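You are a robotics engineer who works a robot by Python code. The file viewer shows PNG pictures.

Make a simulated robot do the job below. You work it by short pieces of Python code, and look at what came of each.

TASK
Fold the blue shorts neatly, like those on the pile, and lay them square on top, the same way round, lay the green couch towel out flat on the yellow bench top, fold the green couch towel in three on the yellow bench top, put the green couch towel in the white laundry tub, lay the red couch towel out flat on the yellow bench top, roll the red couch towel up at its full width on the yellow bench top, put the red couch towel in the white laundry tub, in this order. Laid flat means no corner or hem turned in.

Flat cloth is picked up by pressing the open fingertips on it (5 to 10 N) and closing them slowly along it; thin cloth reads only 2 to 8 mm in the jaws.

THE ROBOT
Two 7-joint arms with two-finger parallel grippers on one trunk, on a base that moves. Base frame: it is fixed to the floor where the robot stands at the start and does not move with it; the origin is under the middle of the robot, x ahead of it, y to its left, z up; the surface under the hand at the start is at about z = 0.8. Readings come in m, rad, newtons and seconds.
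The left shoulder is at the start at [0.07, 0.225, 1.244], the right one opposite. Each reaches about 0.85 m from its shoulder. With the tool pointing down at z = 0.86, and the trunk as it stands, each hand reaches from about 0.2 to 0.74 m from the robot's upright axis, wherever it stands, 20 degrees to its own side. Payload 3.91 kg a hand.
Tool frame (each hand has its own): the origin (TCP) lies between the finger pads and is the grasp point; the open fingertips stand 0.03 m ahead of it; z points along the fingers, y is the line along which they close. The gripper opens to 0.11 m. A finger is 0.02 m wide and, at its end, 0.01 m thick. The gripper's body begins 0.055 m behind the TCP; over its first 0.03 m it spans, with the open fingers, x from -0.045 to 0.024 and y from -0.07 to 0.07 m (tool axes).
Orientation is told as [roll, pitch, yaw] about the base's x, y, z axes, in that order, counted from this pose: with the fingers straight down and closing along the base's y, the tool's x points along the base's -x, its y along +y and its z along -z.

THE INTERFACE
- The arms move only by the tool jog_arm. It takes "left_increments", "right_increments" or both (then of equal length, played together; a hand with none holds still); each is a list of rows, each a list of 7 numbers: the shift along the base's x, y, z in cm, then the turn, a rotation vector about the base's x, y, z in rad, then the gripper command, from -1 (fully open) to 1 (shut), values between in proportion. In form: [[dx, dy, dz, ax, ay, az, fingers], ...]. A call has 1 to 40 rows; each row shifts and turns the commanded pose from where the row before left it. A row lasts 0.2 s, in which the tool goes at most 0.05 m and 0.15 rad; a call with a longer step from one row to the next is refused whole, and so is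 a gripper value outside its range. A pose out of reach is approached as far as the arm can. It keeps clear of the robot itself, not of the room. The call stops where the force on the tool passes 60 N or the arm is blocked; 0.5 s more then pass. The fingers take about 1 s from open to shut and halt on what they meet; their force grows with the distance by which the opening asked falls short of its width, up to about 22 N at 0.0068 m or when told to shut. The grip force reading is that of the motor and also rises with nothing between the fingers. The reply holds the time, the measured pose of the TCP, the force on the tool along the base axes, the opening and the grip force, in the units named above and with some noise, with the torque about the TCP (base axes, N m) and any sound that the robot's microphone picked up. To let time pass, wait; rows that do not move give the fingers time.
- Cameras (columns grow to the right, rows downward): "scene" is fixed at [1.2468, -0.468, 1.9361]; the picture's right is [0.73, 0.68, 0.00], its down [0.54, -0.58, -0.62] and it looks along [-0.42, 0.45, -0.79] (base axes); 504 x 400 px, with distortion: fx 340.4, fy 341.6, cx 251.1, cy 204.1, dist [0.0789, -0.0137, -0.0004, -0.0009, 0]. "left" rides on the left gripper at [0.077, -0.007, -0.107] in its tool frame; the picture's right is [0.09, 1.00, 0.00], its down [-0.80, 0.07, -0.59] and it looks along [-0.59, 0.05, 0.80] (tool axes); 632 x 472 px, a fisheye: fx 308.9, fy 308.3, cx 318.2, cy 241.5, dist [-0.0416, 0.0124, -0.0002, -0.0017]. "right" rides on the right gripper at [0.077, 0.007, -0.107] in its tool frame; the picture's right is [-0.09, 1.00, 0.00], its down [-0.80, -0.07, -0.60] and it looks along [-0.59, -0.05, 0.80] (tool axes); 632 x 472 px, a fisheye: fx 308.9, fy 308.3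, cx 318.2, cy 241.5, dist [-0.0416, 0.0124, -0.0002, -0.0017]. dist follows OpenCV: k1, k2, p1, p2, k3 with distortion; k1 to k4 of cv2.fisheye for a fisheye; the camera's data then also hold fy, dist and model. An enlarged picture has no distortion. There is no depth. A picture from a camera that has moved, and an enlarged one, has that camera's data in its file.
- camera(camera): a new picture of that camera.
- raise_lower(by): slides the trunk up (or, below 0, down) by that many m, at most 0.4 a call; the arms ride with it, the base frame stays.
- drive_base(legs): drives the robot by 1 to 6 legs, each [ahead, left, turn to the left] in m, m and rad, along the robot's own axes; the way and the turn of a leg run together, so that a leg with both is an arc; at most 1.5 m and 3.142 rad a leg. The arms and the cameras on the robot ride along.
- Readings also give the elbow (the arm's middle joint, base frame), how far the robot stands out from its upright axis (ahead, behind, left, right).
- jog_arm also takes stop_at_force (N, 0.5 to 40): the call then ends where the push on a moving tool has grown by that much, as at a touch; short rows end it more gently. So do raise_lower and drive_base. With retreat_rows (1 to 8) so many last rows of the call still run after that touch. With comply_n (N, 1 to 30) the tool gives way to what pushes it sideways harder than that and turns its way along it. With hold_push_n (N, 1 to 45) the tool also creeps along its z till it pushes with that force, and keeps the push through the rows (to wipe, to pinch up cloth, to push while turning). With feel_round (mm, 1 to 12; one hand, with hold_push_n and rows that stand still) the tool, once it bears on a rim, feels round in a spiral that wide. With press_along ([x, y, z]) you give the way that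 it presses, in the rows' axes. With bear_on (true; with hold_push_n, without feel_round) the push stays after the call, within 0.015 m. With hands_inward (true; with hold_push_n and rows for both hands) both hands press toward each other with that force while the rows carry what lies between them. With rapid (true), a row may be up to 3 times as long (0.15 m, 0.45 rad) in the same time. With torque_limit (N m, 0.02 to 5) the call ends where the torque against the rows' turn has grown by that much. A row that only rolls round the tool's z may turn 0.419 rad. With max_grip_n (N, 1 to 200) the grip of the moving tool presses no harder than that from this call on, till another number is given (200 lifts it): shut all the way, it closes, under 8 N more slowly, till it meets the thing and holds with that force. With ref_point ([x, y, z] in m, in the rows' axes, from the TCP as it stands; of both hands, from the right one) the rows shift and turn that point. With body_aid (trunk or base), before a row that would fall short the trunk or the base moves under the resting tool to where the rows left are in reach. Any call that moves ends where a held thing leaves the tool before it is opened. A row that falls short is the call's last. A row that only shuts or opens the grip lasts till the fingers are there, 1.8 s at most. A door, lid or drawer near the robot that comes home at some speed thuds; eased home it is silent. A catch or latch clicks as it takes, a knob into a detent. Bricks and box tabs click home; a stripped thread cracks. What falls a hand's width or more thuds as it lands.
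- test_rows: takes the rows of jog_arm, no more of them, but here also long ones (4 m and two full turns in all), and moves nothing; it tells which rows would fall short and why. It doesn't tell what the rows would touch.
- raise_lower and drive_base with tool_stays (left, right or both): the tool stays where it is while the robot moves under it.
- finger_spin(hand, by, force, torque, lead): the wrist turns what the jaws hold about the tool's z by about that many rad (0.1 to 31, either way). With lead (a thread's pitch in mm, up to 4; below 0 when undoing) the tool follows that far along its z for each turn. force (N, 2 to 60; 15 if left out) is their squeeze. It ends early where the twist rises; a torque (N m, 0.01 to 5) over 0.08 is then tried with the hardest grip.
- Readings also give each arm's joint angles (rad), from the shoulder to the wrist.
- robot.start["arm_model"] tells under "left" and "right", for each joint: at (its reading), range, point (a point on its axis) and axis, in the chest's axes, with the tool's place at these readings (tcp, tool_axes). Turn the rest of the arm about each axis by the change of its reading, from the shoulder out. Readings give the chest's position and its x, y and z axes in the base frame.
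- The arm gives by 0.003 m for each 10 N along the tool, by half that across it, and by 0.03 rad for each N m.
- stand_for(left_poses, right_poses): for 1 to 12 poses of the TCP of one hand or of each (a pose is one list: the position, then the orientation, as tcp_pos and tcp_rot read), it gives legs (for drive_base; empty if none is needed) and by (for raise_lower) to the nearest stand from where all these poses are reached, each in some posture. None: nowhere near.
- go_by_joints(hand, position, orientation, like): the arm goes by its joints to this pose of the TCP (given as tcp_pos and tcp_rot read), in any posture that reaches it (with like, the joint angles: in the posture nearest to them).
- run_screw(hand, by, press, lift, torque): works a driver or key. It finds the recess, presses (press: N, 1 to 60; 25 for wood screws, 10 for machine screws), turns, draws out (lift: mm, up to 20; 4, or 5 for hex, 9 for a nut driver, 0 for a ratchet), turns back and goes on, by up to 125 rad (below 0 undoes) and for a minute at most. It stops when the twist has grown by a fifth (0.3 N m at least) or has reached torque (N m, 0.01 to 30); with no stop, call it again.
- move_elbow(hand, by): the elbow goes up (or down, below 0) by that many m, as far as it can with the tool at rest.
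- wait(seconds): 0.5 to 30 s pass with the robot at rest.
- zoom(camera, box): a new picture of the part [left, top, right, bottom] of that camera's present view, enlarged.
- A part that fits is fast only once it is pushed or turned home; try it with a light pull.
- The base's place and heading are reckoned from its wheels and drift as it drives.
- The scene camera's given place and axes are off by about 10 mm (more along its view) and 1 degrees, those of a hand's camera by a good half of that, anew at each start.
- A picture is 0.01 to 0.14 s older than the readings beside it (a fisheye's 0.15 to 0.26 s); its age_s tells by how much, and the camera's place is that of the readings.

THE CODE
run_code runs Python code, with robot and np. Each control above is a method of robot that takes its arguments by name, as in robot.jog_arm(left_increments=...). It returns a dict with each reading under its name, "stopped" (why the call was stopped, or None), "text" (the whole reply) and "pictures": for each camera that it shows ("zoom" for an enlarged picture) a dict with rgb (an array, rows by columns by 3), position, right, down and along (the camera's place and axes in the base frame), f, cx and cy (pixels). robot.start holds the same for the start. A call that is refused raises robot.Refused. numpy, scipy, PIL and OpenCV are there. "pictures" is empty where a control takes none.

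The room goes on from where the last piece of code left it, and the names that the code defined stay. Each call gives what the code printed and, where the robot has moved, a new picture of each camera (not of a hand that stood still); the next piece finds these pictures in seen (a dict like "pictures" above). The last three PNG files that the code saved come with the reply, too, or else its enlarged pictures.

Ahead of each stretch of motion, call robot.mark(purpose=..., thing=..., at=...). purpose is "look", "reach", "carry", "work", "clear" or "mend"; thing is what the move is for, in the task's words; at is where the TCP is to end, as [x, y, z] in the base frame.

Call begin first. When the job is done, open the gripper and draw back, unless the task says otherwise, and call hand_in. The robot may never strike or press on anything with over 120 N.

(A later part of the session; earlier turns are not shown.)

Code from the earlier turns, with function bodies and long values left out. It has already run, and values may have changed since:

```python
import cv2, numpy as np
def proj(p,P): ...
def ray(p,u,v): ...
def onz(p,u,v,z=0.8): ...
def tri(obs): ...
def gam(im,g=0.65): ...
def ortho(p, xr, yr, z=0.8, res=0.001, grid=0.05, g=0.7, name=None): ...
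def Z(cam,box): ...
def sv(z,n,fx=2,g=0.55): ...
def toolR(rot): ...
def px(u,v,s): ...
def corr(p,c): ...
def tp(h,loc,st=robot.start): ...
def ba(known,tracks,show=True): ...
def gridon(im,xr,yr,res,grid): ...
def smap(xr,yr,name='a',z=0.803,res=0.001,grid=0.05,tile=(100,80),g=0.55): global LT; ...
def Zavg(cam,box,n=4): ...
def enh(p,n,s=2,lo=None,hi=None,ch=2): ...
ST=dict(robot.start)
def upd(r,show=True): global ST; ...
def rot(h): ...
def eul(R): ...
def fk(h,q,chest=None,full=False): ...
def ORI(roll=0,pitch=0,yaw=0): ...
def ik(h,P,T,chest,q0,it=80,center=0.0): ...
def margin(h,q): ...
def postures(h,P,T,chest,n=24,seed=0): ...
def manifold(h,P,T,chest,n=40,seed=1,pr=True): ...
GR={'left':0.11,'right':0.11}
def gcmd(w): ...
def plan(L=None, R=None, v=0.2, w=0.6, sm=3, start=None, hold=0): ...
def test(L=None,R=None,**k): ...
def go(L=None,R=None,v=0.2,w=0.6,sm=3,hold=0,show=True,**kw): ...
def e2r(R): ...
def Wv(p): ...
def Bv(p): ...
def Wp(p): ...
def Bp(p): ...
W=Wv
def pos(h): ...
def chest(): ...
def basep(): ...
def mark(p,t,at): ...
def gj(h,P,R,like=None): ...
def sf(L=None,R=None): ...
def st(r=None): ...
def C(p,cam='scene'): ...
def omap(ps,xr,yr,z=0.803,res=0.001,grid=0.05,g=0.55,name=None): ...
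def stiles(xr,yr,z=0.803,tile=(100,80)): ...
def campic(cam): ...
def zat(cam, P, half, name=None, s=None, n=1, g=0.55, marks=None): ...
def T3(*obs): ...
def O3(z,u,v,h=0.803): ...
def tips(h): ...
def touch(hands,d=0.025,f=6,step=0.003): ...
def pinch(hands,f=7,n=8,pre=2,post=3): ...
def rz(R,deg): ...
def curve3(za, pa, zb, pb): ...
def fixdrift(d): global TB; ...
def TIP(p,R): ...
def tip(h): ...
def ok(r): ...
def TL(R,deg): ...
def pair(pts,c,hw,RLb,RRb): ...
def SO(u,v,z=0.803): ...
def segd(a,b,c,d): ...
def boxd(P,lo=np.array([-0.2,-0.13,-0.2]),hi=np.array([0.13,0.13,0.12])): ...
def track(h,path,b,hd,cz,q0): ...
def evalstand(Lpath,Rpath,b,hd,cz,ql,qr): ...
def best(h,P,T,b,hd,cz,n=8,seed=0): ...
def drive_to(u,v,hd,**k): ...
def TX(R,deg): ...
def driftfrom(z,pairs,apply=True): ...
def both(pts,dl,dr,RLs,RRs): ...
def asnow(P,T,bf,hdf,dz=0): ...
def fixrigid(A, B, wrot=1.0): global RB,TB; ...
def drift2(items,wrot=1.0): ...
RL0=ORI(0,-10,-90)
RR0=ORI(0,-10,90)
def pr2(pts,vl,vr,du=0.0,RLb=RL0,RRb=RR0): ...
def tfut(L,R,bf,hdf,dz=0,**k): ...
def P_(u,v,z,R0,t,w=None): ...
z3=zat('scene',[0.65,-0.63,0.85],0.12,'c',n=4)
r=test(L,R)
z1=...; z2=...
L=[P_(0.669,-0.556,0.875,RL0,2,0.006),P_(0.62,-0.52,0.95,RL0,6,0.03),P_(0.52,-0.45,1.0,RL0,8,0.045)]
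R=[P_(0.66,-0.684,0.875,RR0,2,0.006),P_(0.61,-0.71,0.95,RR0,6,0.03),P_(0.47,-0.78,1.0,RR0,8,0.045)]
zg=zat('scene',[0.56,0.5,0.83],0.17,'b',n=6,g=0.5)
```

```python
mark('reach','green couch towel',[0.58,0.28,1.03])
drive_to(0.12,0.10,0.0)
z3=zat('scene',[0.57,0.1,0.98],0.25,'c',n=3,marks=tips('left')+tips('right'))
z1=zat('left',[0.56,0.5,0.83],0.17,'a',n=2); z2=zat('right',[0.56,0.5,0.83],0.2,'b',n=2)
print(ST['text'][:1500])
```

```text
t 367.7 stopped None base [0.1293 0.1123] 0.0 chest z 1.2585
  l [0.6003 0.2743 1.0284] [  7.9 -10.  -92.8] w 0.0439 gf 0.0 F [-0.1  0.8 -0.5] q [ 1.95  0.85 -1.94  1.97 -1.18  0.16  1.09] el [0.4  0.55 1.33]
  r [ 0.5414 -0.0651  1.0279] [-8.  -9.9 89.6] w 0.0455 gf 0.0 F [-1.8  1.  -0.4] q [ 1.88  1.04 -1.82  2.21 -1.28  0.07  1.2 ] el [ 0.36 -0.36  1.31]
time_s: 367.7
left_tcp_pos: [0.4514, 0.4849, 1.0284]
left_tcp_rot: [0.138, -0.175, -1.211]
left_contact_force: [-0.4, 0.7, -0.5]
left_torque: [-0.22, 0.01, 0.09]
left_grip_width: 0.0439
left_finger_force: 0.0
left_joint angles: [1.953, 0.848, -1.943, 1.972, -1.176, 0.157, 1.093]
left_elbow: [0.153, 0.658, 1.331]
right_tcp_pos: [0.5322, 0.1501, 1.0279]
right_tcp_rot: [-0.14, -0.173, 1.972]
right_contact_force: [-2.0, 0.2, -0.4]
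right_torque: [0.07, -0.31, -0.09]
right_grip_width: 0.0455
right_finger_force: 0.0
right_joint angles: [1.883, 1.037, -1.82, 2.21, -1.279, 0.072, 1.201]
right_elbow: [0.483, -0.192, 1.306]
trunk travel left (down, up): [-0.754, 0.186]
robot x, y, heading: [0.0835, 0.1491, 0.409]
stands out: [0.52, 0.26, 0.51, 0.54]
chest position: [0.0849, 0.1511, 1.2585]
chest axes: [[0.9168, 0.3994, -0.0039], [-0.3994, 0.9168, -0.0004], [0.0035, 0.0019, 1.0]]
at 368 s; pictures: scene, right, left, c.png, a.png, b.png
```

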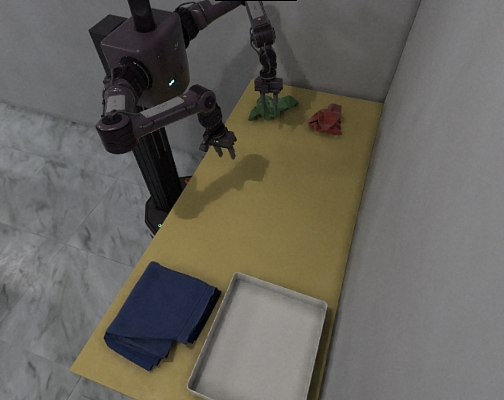

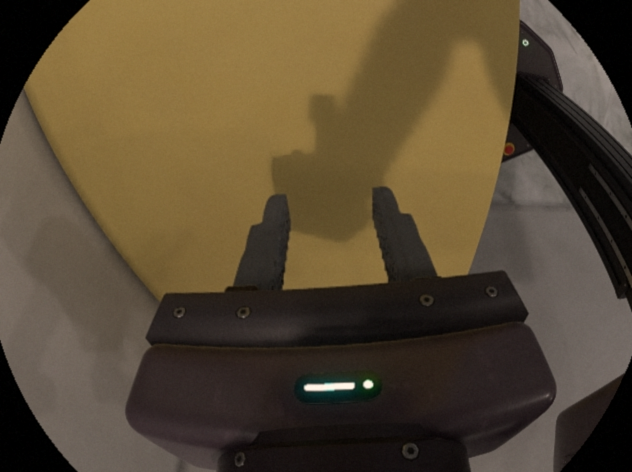

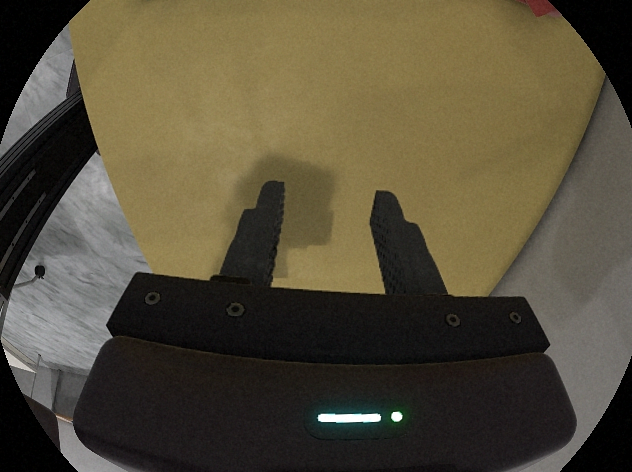

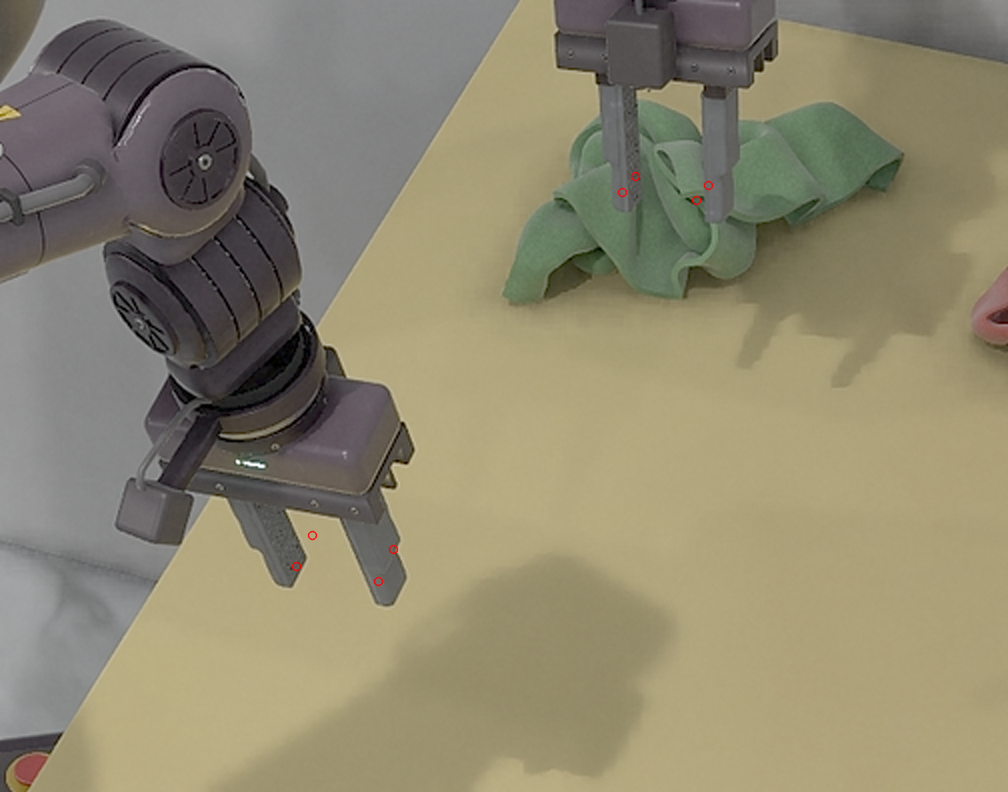

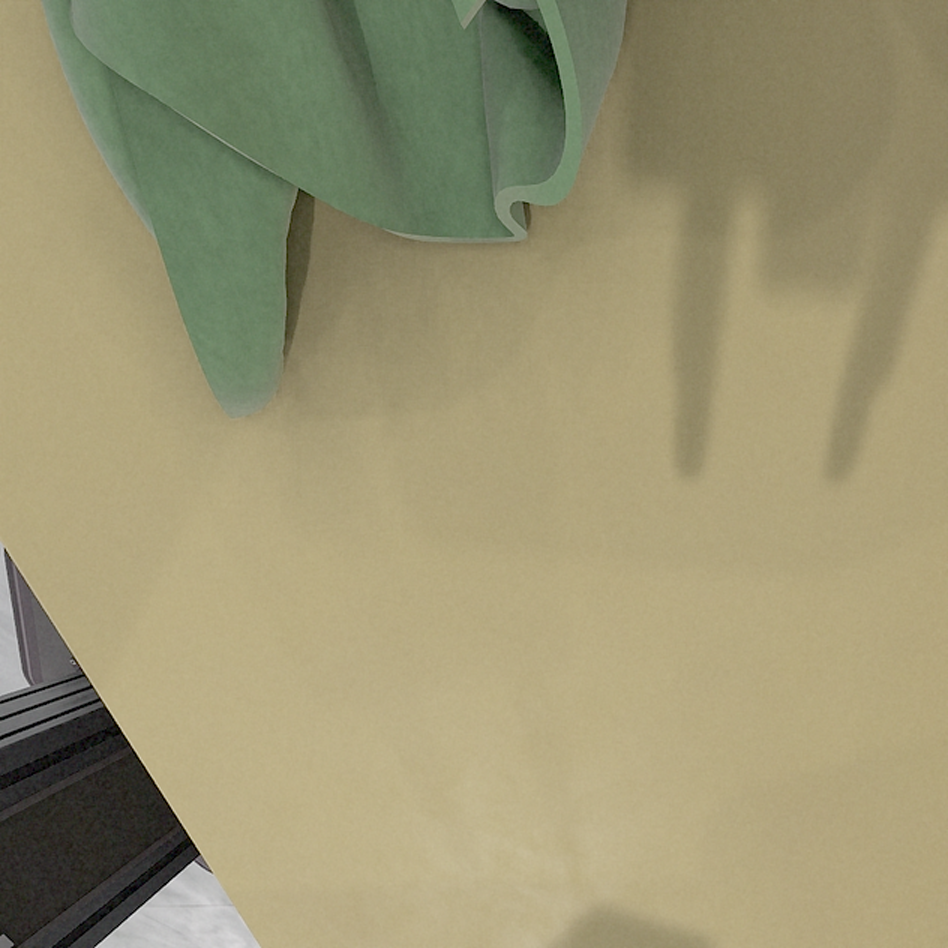

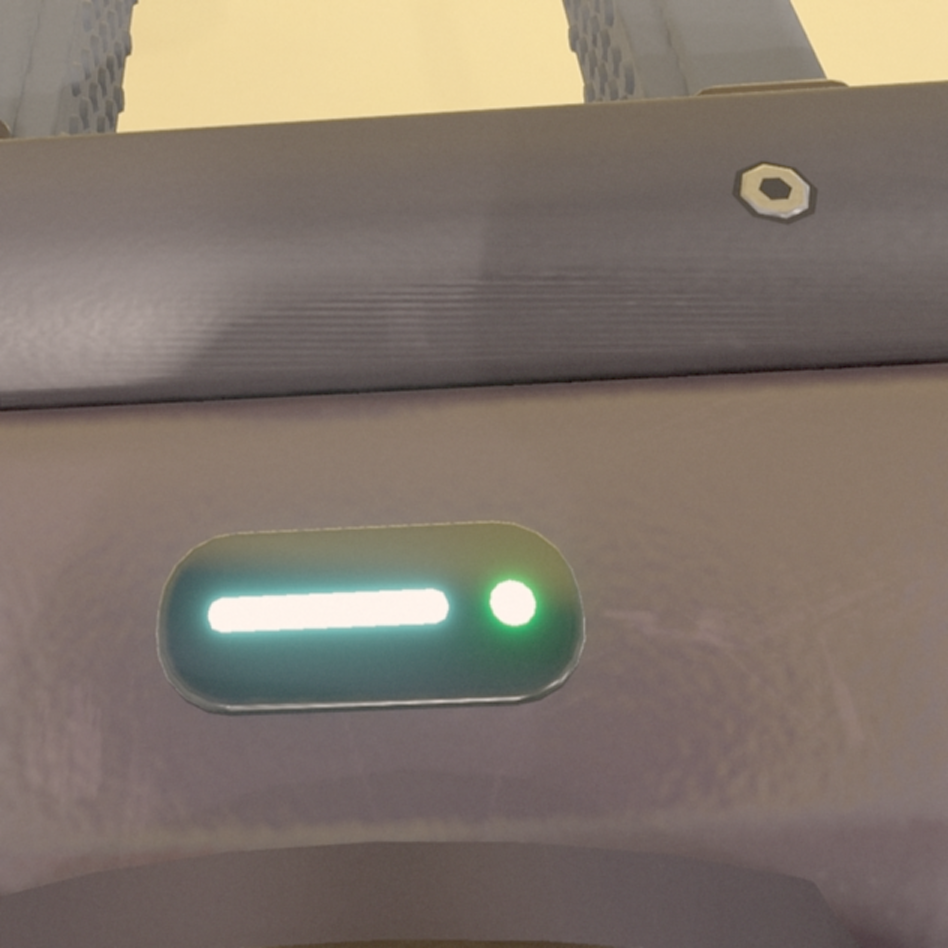

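```python
drift2([(z3,(622,192),(629,211)),(z3,(296,566),(291,586)),(z3,(378,581),(378,601)),(z3,(696,200),(706,220))],wrot=0.7)
z1=zat('left',[0.56,0.5,0.83],0.17,None,n=1)
print('C3');c3=T3((z1,527,238),(zg,461,615)); print('C2');c2=T3((z1,465,27),(zg,460,428)); print('g1');T3((z1,228,414),(zg,130,610))
T3((z1,500,200),(zg,445,565)); T3((z1,565,198),(zg,497,548)); T3((z1,80,45),(zg,226,425))
E=curve3(z1,[(572,130),(566,70),(548,5)],zg,[(497,548),(518,520),(522,490),(505,455),(480,432),(450,400),(425,370),(412,340)])
```

```text
[[ 0.009  -0.0149  0.    ]
 [ 0.0028 -0.0134  0.    ]
 [ 0.005  -0.0128  0.    ]
 [ 0.0105 -0.0147  0.    ]]
turn deg -0.712178320608512 shift [ 0.0068 -0.014 ]
C3
[0.5442 0.3946 0.8242] miss mm [35.3 35.3]
C2
[0.5454 0.4194 0.8795] miss mm [23.2 23.2]
g1
[0.4516 0.3274 0.8832] miss mm [45.9 45.9]
[0.5395 0.3994 0.8405] miss mm [32.2 32.2]
[0.5597 0.4034 0.844 ] miss mm [28.2 28.2]
[0.4719 0.3924 0.9005] miss mm [30.3 30.3]
(572, 130) [412. 340.] [0.5555 0.3962 0.9248] 2.0
(566, 70) [412. 340.] [0.5542 0.4052 0.9179] 0.6
(548, 5) [412. 340.] [0.5514 0.4144 0.9108] 0.5
at 368 s; pictures: 768_zoom.png
```

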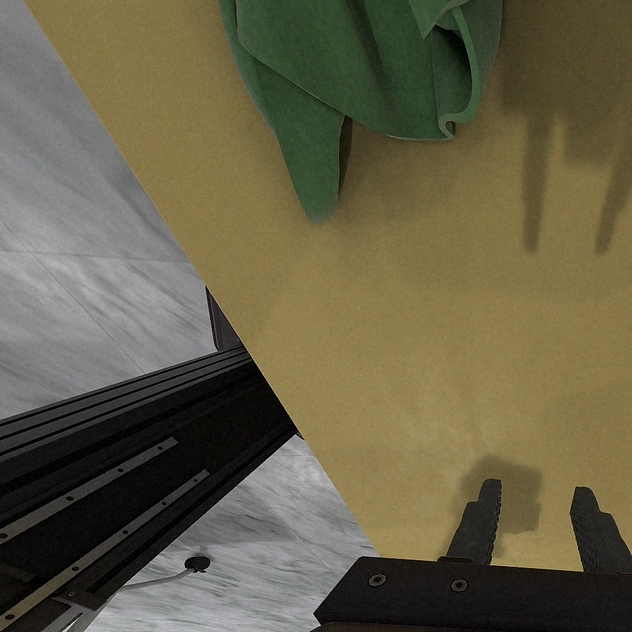

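```python
z1=zat('left',[0.56,0.5,0.83],0.17,'a',n=2)
f=1.5
print('C3');c3=T3((z1,455*f,139*f),(zg,461,615)); print('C2');c2=T3((z1,423*f,39*f),(zg,460,428)); print('g1');T3((z1,316*f,222*f),(zg,130,610))
T3((z1,441*f,124*f),(zg,445,565)); T3((z1,466*f,122*f),(zg,497,548)); T3((z1,240*f,45*f),(zg,226,425))
E=curve3(z1,[(474*f,90*f),(468*f,45*f),(457*f,10*f)],zg,[(497,548),(518,520),(522,490),(505,455),(480,432),(450,400),(425,370),(412,340)])
smap((0.38,1.0),(0.25,0.75),'b',z=0.82,res=0.0006,tile=(60,48))
```

```text
C3
[0.5739 0.4091 0.8046] miss mm [0.6 0.6]
C2
[0.5673 0.4203 0.8746] miss mm [0.8 0.8]
g1
[0.4667 0.3665 0.8106] miss mm [0.4 0.4]
[0.5671 0.4101 0.824 ] miss mm [0.6 0.6]
[0.5842 0.41   0.8358] miss mm [2.1 2.1]
[0.483  0.4157 0.859 ] miss mm [1.8 1.8]
(711.0, 135.0) [506. 457.] [0.5881 0.4099 0.8752] 0.1
(702.0, 67.5) [513. 471.] [0.5863 0.4253 0.8575] 0.0
(685.5, 15.0) [512. 528.] [0.5812 0.4454 0.8169] 0.0
at 368 s; pictures: a.png, b.png
```

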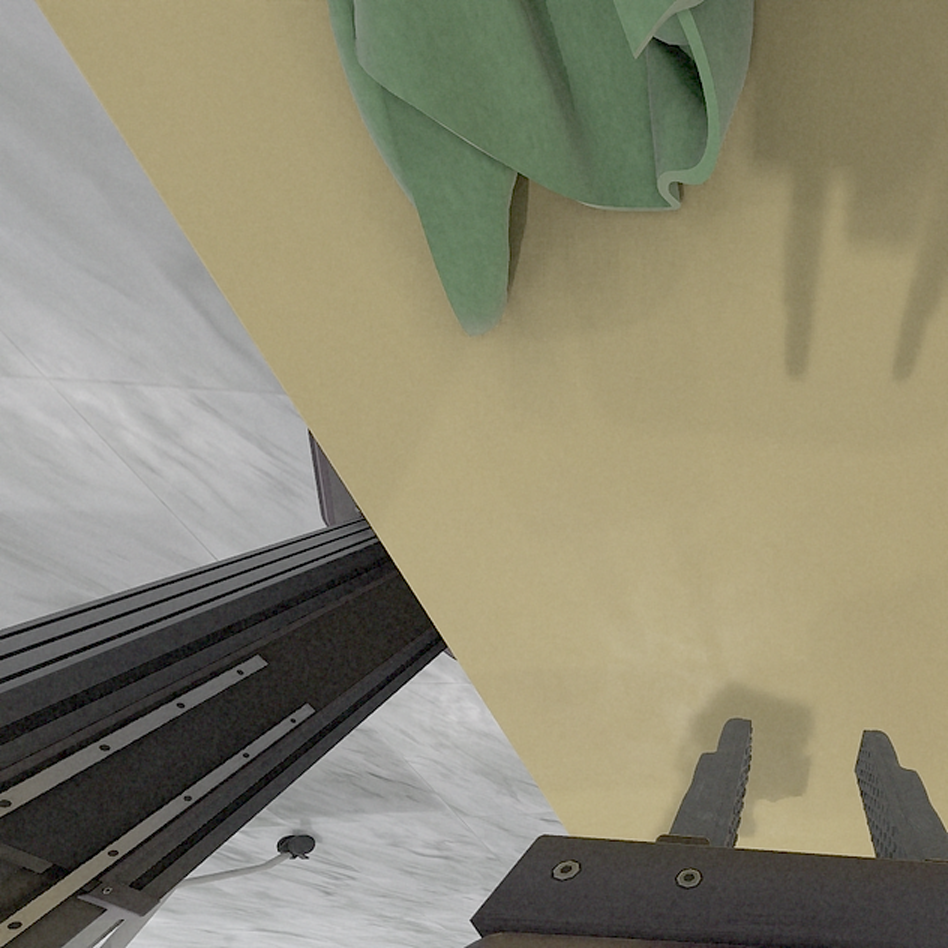

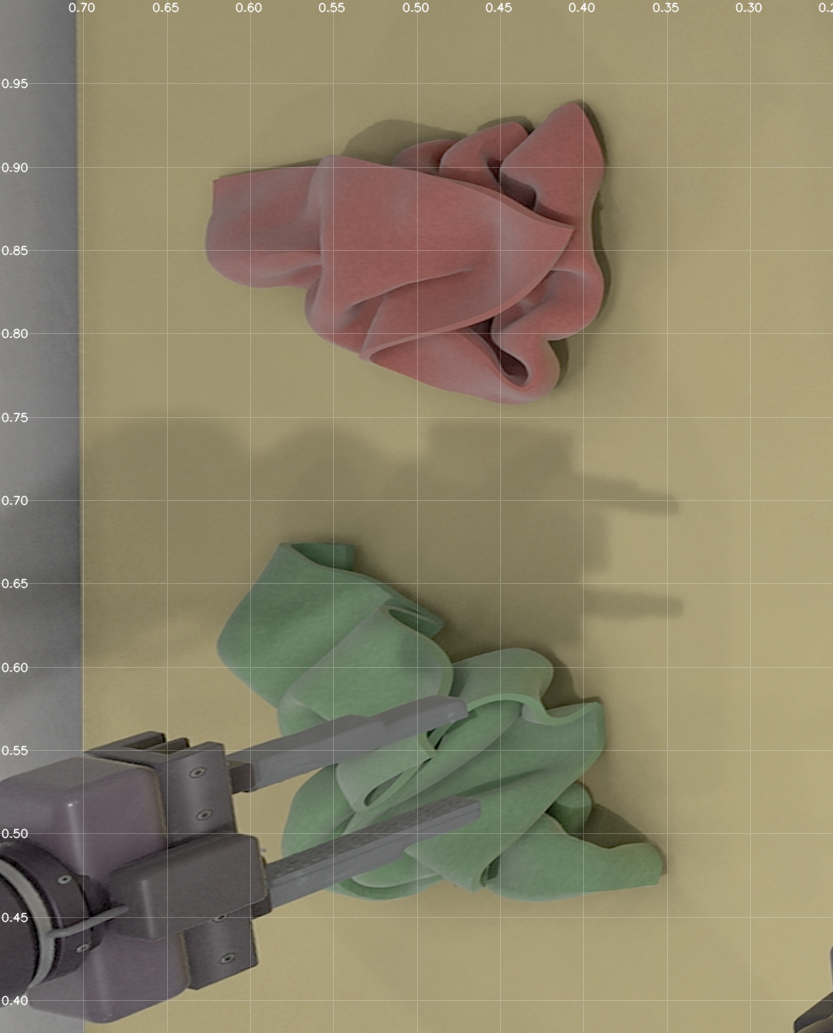

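```python
mark('reach','green couch towel',[0.565,0.44,0.99])
a=ORI(0,0,-90)
L=[(TIP([0.565,0.44,0.965],a),a,0.04)]
r=test(L)
if ok(r): go(L,v=0.18)
print(ST['text'].split('stands out')[1][:40])
z1=zat('left',[0.57,0.44,0.86],0.09,'a',n=2); z2=zat('left',[0.56,0.47,0.83],0.2,'b',n=2); z3=zat('scene',[0.57,0.43,0.87],0.07,'c',n=8,g=0.5)
```

```text
7 rows: every row is in reach
t 370.3 stopped None base [0.1363 0.104 ] -0.7 chest z 1.2585
  l [0.5649 0.4397 0.9949] [  0.2   0.1 -90.3] w 0.0411 gf 0.1 F [ 0.1  0.6 -1. ] q [ 2.01  1.2  -2.09  1.94 -1.41  0.1   0.72] el [0.33 0.6  1.3 ]
  r [ 0.5461 -0.0784  1.028 ] [-8.  -9.9 88.9] w 0.0455 gf 0.1 F [-0.8 -0.4 -1.1] q [ 1.88  1.04 -1.82  2.21 -1.28  0.07  1.2 ] el [ 0.36 -0.37  1.31]
  > left joints allow a turn about the tool's z of: [3.665, -2.269]
  miss {'left': [-0.1, -0.3, -0.1]}
: [0.48, 0.26, 0.57, 0.54]
chest positio
at 370 s; pictures: scene, left, a.png, b.png, c.png
```

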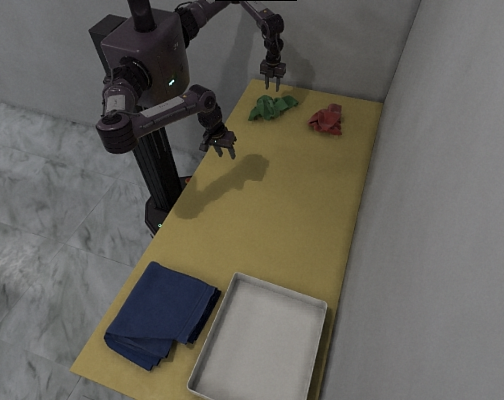

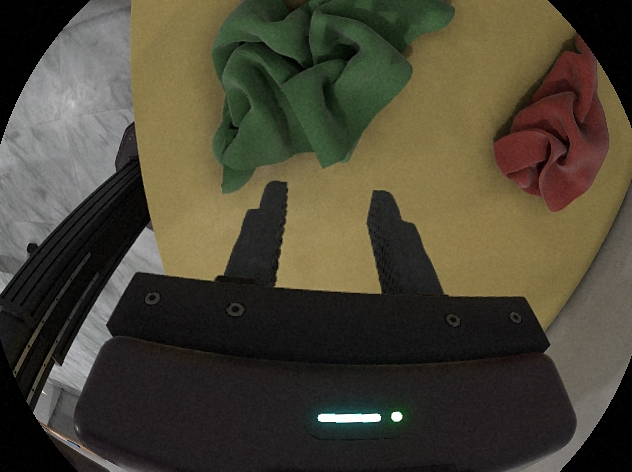

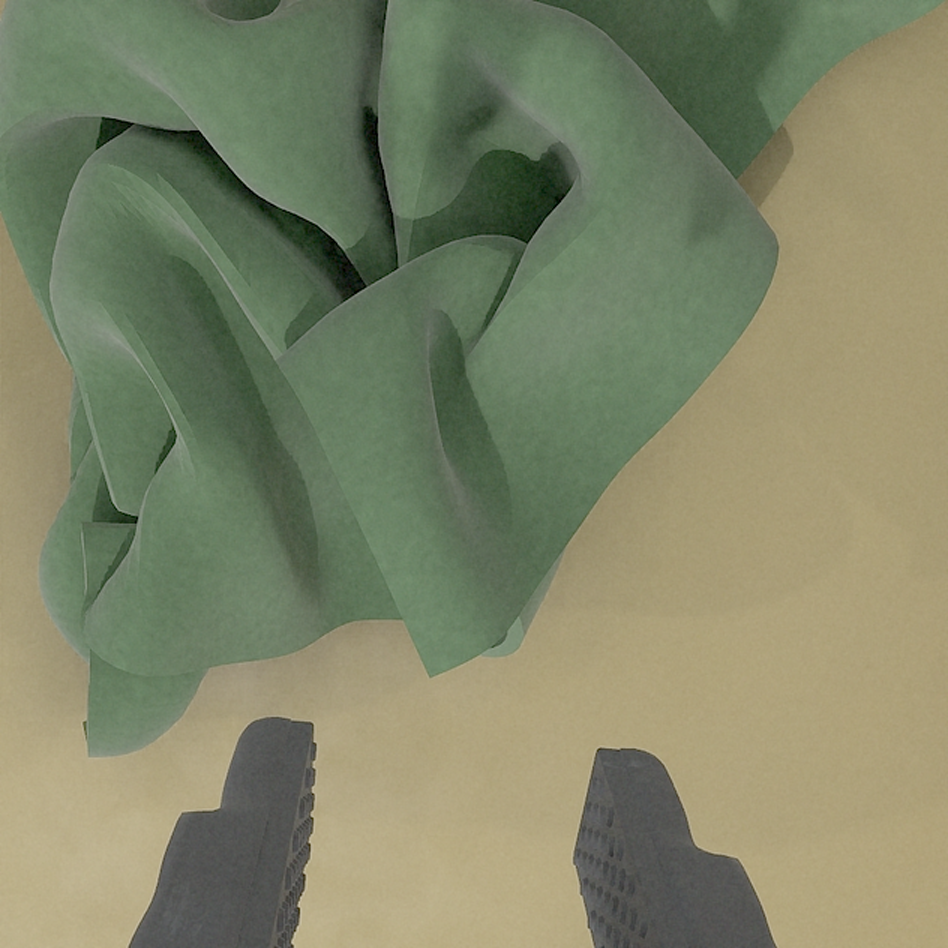

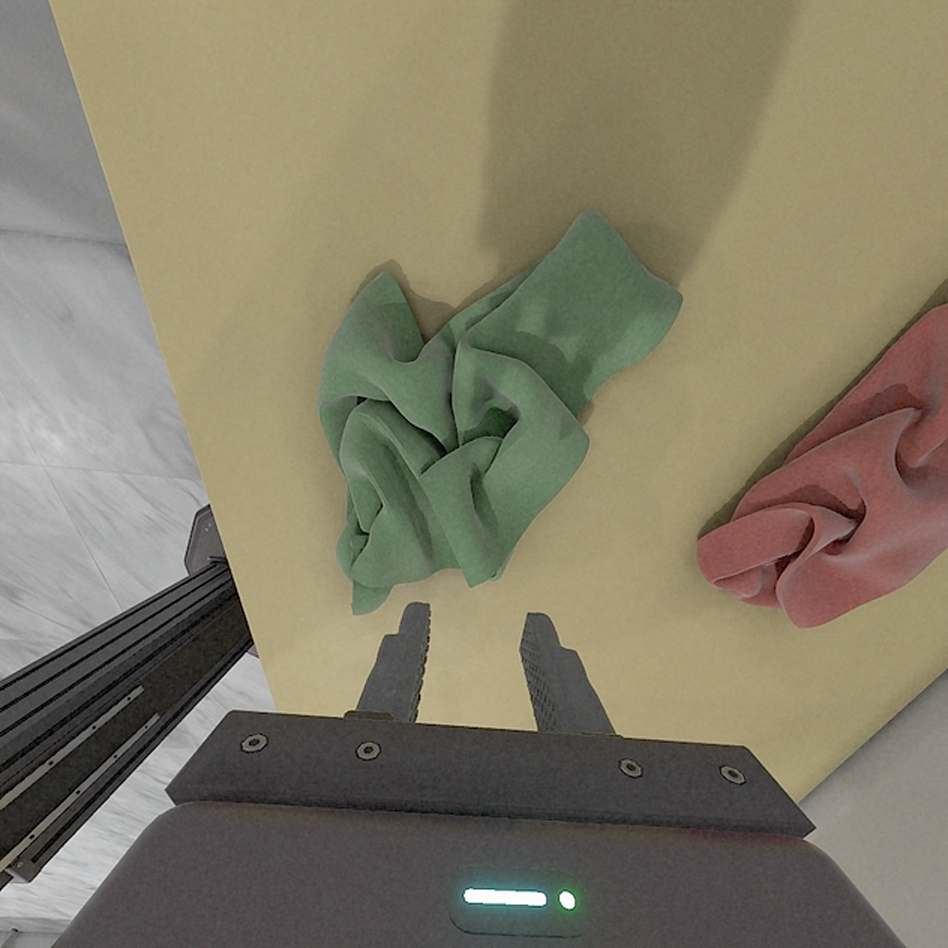

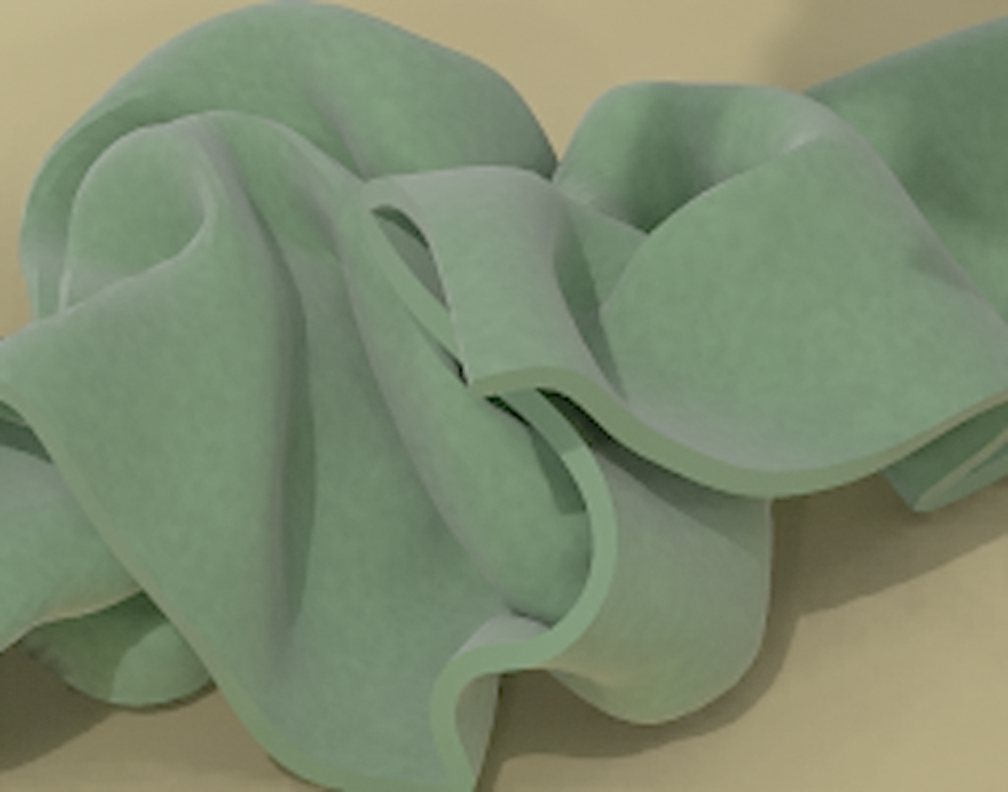

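```python
print('C2');T3((z1,430,678),(z3,468,384)); print('fold');T3((z1,278,362),(z3,366,184))
print('lip');curve3(z1,[(470,660),(500,640),(530,595),(570,535),(620,470),(700,380),(770,285)],z3,[(468,380),(510,370),(555,366),(590,385),(640,425),(700,455),(770,470),(850,455),(930,425),(1005,395)])
print('side');curve3(z1,[(410,632),(380,560),(340,475),(300,395)],z3,[(468,380),(455,320),(440,260),(425,220),(400,195),(366,184)])
print('C4');T3((z1,82,522),(zg,232,418)); print([O3(z1,82,522,h).round(3) for h in(.84,.85,.86)])
z4=zat('scene',[0.485,0.43,0.85],0.05,'c',n=8,g=0.5,marks=[O3(z1,82,522,h) for h in(.83,.84,.85,.86)])
z5=zat('left',[0.485,0.43,0.85],0.04,'a',n=4)
```

```text
C2
[0.5666 0.4205 0.8761] miss mm [1. 1.]
fold
[0.5294 0.4815 0.8622] miss mm [1.2 1.2]
lip
(470, 660) [519. 369.] [0.5745 0.4257 0.877 ] 0.0
(500, 640) [567. 373.] [0.581  0.4302 0.8747] 0.1
(530, 595) [622. 410.] [0.588  0.4377 0.8639] 0.0
(570, 535) [695. 452.] [0.5975 0.4485 0.8502] 0.0
(620, 470) [786. 467.] [0.6088 0.4621 0.8403] 0.2
(700, 380) [913. 431.] [0.6243 0.4824 0.8364] 0.2
(770, 285) [1005.  395.] [0.6353 0.5017 0.8327] 0.8
side
(410, 632) [448. 292.] [0.5599 0.4333 0.8826] 0.0
(380, 560) [430. 234.] [0.5522 0.448  0.8812] 0.0
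(340, 475) [402. 197.] [0.5427 0.4631 0.8753] 0.0
(300, 395) [370. 185.] [0.5332 0.476  0.8663] 0.0
C4
[0.4782 0.4395 0.8426] miss mm [0.1 0.1]
[array([0.477, 0.439, 0.84 ]), array([0.48 , 0.442, 0.85 ]), array([0.483, 0.445, 0.86 ])]
at 370 s; pictures: c.png, a.png
```

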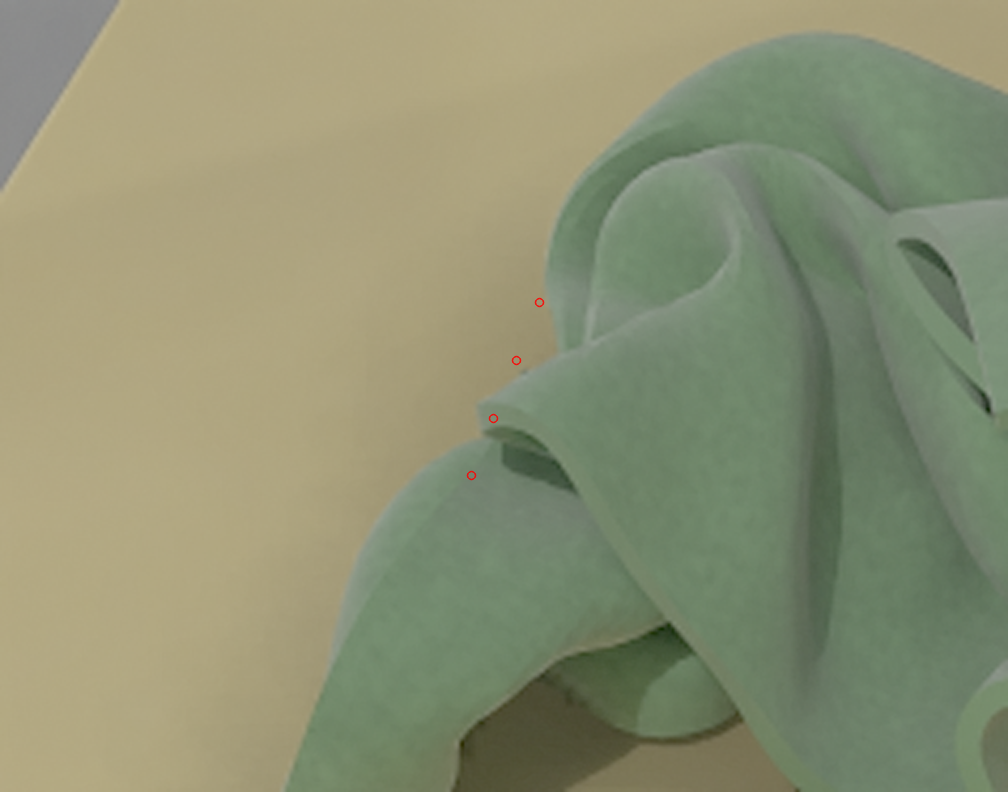

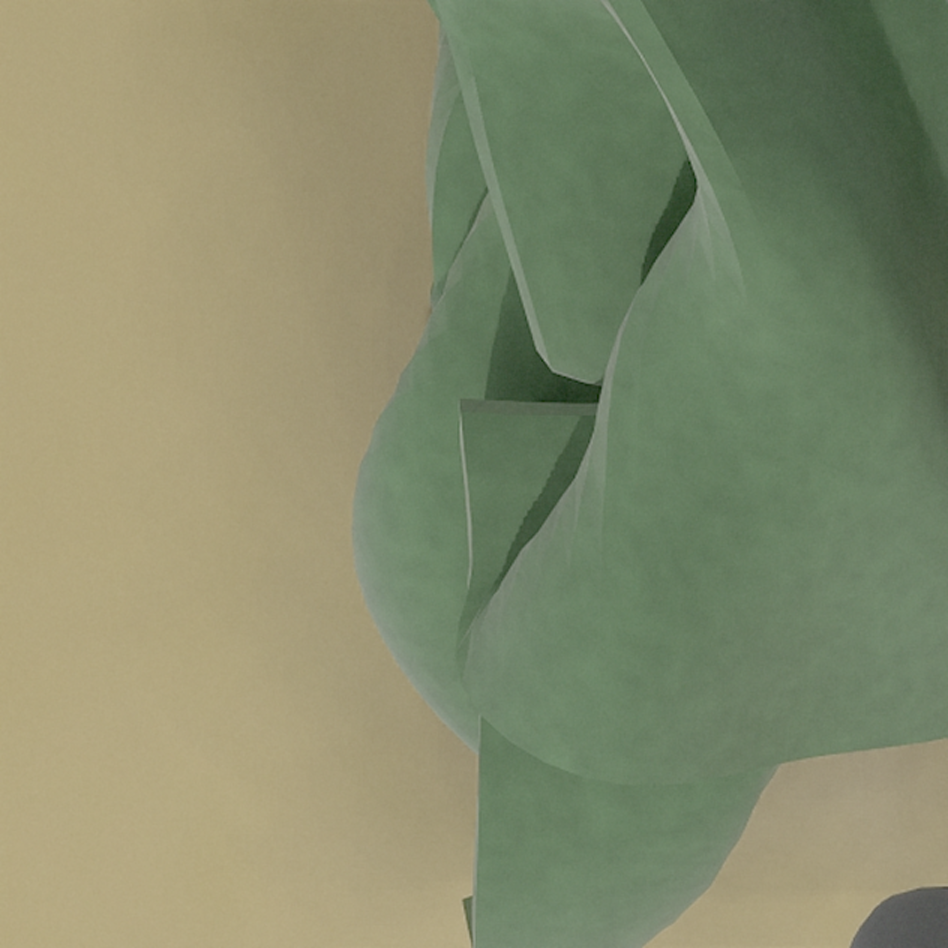

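```python
a=ORI(0,0,-64); c=np.array([0.5665,0.4425])
mark('reach','green couch towel',[c[0],c[1],0.902])
L=[(TIP([*c,0.91],a),a,0.036),(TIP([*c,0.872],a),a,0.036)]
r=test(L)
if ok(r): go(L,v=[0.12,0.06],sm=2)
print(ST['text'].split('stands out')[1][:30])
z1=zat('left',tip('left'),0.05,'a',n=2); z3=zat('scene',[0.57,0.43,0.87],0.07,'c',n=6,g=0.5,marks=tips('left'))
```

```text
7 rows: every row is in reach
t 372.2 stopped None base [0.1364 0.104 ] -0.7 chest z 1.2578
  l [0.5675 0.4424 0.9022] [ -0.3   0.1 -63.9] w 0.038 gf 0.0 F [0.7 0.3 0.1] q [ 1.79  1.14 -2.15  1.84 -1.18 -0.01  1.13] el [0.35 0.59 1.28]
  r [ 0.5462 -0.0785  1.0279] [-8.  -9.9 88.9] w 0.0455 gf 0.1 F [-0.9 -0.3 -1.1] q [ 1.88  1.04 -1.82  2.21 -1.28  0.07  1.2 ] el [ 0.36 -0.37  1.31]
  > left joints allow a turn about the tool's z of: [4.189, -1.92]
  miss {'left': [1.0, -0.1, 0.2]}
: [0.49, 0.26, 0.57, 0.54]
che
at 372 s; pictures: scene, left, a.png, c.png
```

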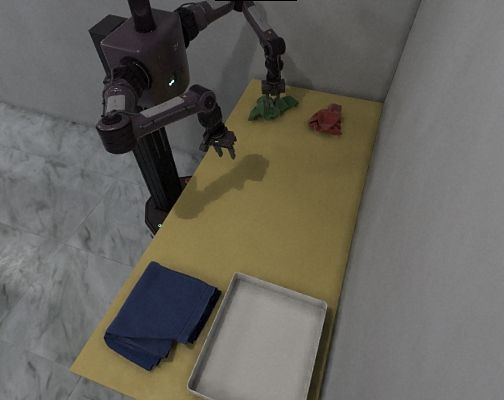

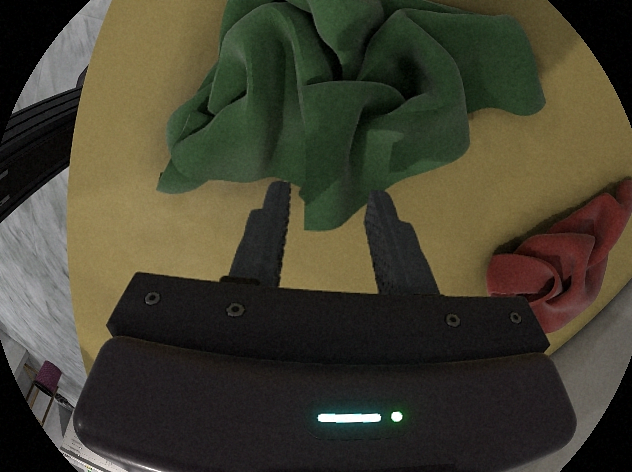

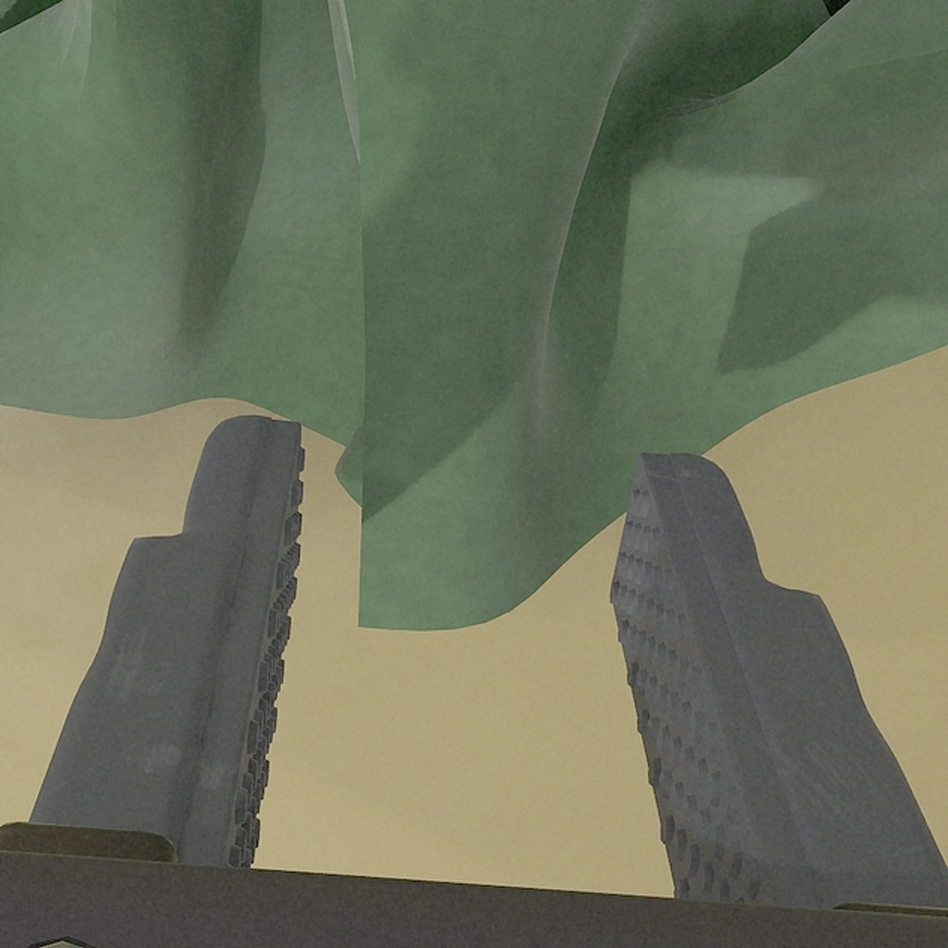

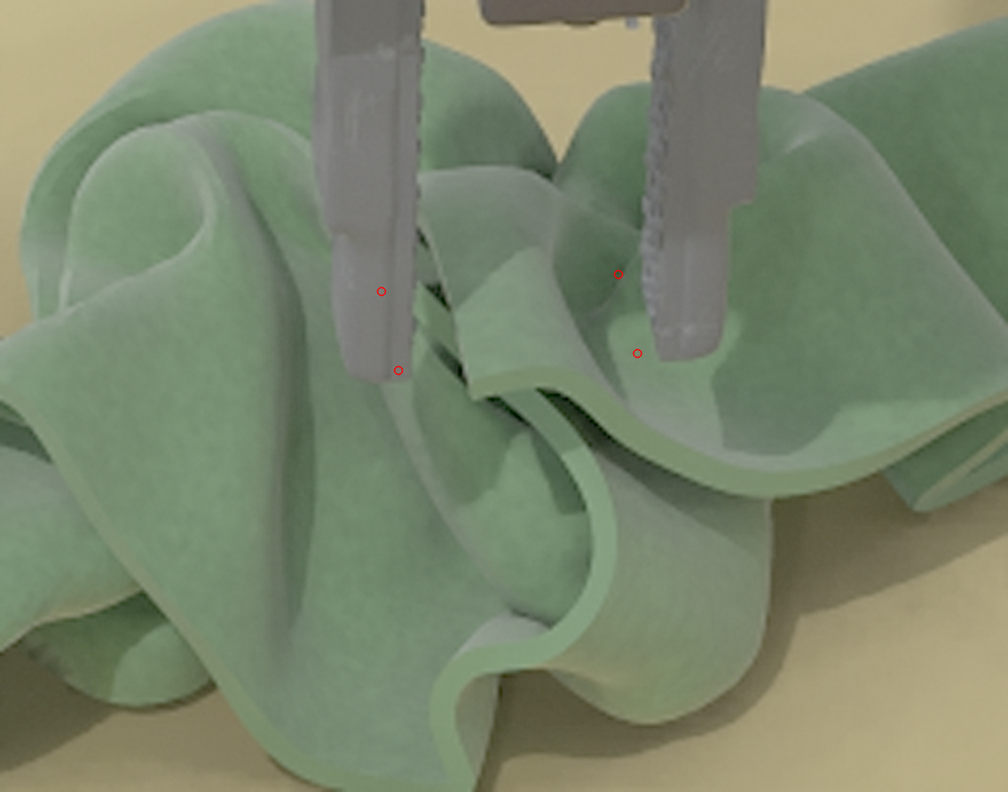

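```python
a=rot('left'); t0=tip('left')
go([(TIP(t0+[0.0005,0,-0.003],a),a,0.026),(None,None,0.0)],v=0.01,sm=1,hold=4)
z1=zat('left',tip('left'),0.05,'a',n=2); z3=zat('scene',[0.57,0.43,0.88],0.07,'c',n=6,g=0.5)
```

```text
t 374.2 stopped None base [0.1364 0.104 ] -0.7 chest z 1.2578
  l [0.5677 0.4423 0.8989] [ -0.2   0.1 -63.9] w 0.012 gf 20.9 F [0.4 0.7 0.2] q [ 1.78  1.14 -2.15  1.83 -1.17 -0.01  1.13] el [0.35 0.59 1.28]
  r [ 0.5461 -0.0784  1.0279] [-8.  -9.9 88.9] w 0.0455 gf 0.0 F [-0.8 -0.3 -1.1] q [ 1.88  1.04 -1.82  2.21 -1.28  0.07  1.2 ] el [ 0.36 -0.37  1.31]
  > left_mean force: [0.07, 0.56, 0.25]
  > right_mean force: [-0.63, -0.66, -1.03]
  > left joints allow a turn about the tool's z of: [4.189, -1.92]
  miss {'left': [-0.3, -0.1, -0.3]}
at 374 s; pictures: scene, left, a.png, c.png
```

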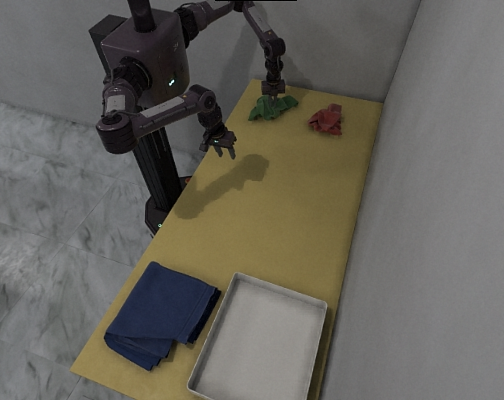

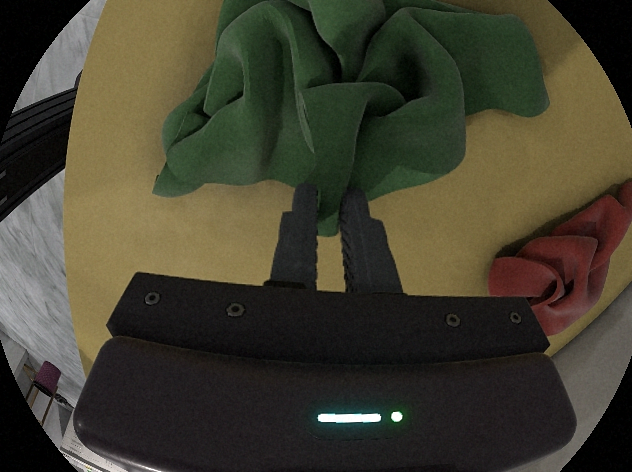

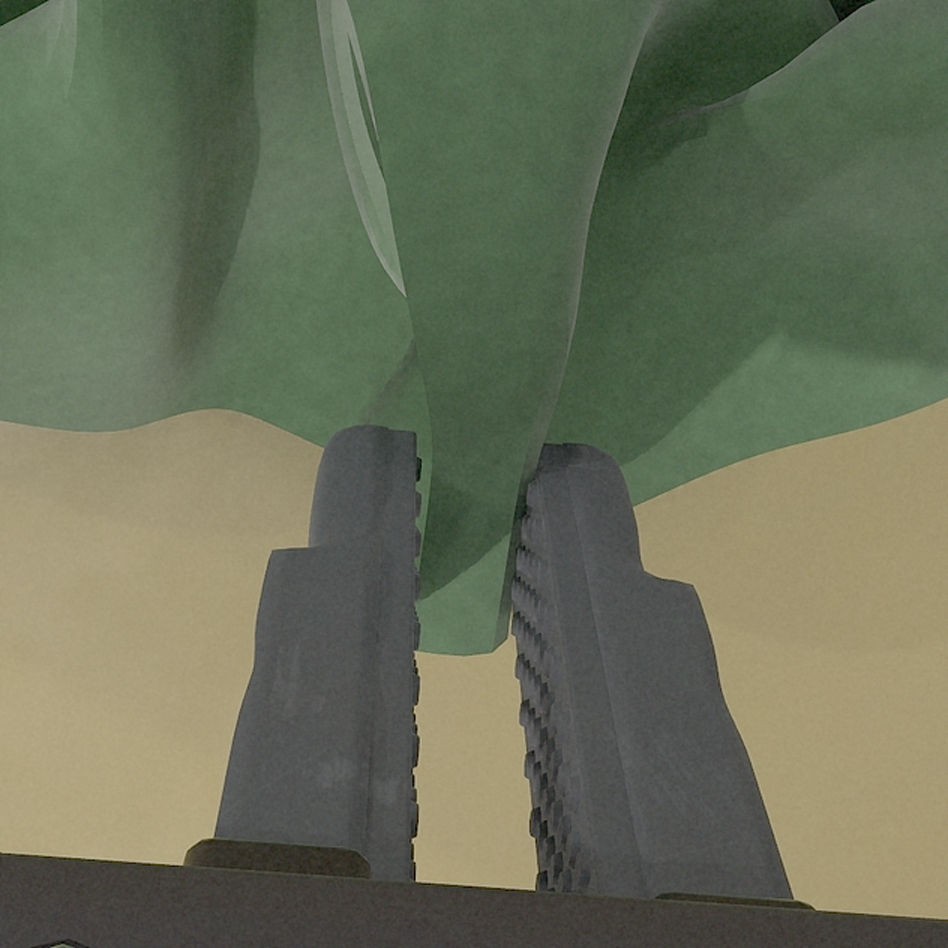

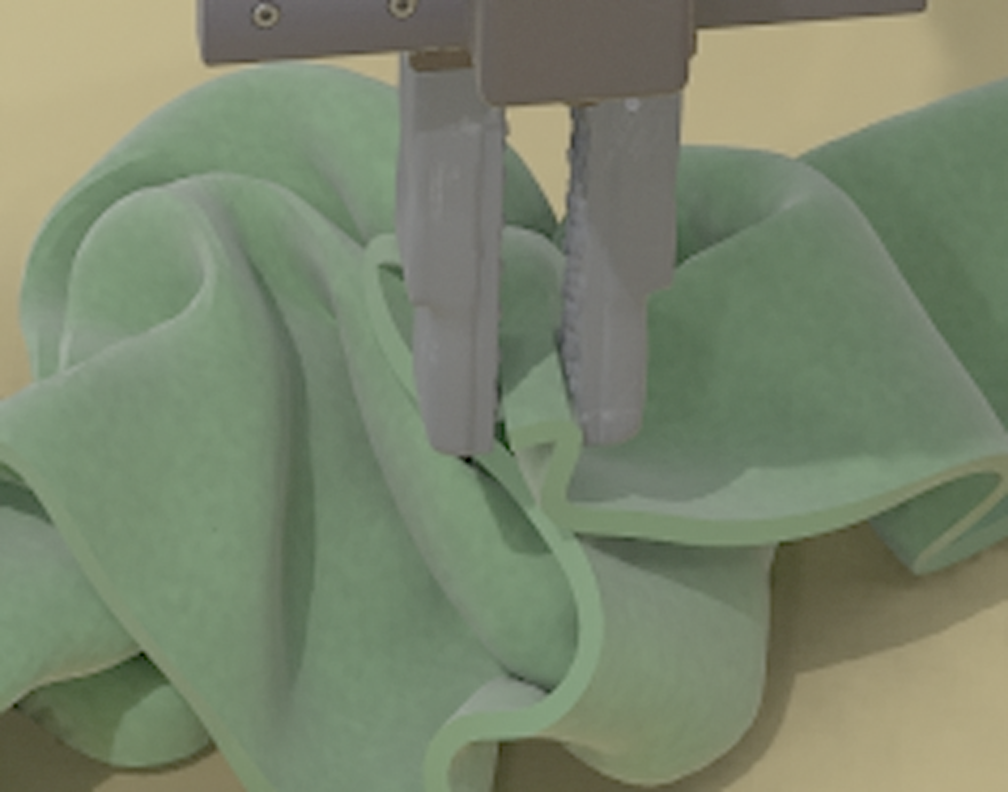

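```python
mark('carry','green couch towel',[0.60,0.33,1.13])
a=rot('left')
L=[(TIP([0.567,0.44,0.93],a),a),(TIP([0.60,0.33,1.10],TL(a,10)),TL(a,10))]
r=test(L)
if ok(r): go(L,v=[0.1,0.18])
z1=zat('left',tip('left')-[0,0,0.05],0.12,'a',n=1); z3=zat('scene',[0.58,0.38,0.96],0.22,'c',n=4,g=0.5)
```

```text
9 rows: every row is in reach
t 377.5 stopped None base [0.1363 0.104 ] -0.7 chest z 1.2594
  l [0.595  0.3299 1.1291] [  8.8  -4.4 -63.9] w 0.012 gf 21.2 F [ 0.   0.8 -1. ] q [ 2.43  0.87 -2.17  2.04 -1.34  0.35  1.56] el [0.35 0.55 1.41]
  r [ 0.5461 -0.079   1.0278] [-8.  -9.9 88.9] w 0.0455 gf 0.0 F [-0.3  0.8  0. ] q [ 1.88  1.04 -1.82  2.21 -1.28  0.07  1.2 ] el [ 0.36 -0.37  1.31]
  > left joints allow a turn about the tool's z of: [4.538, -1.396]
  miss {'left': [0.1, -0.1, -0.5]}
at 378 s; pictures: scene, left, a.png, c.png
```

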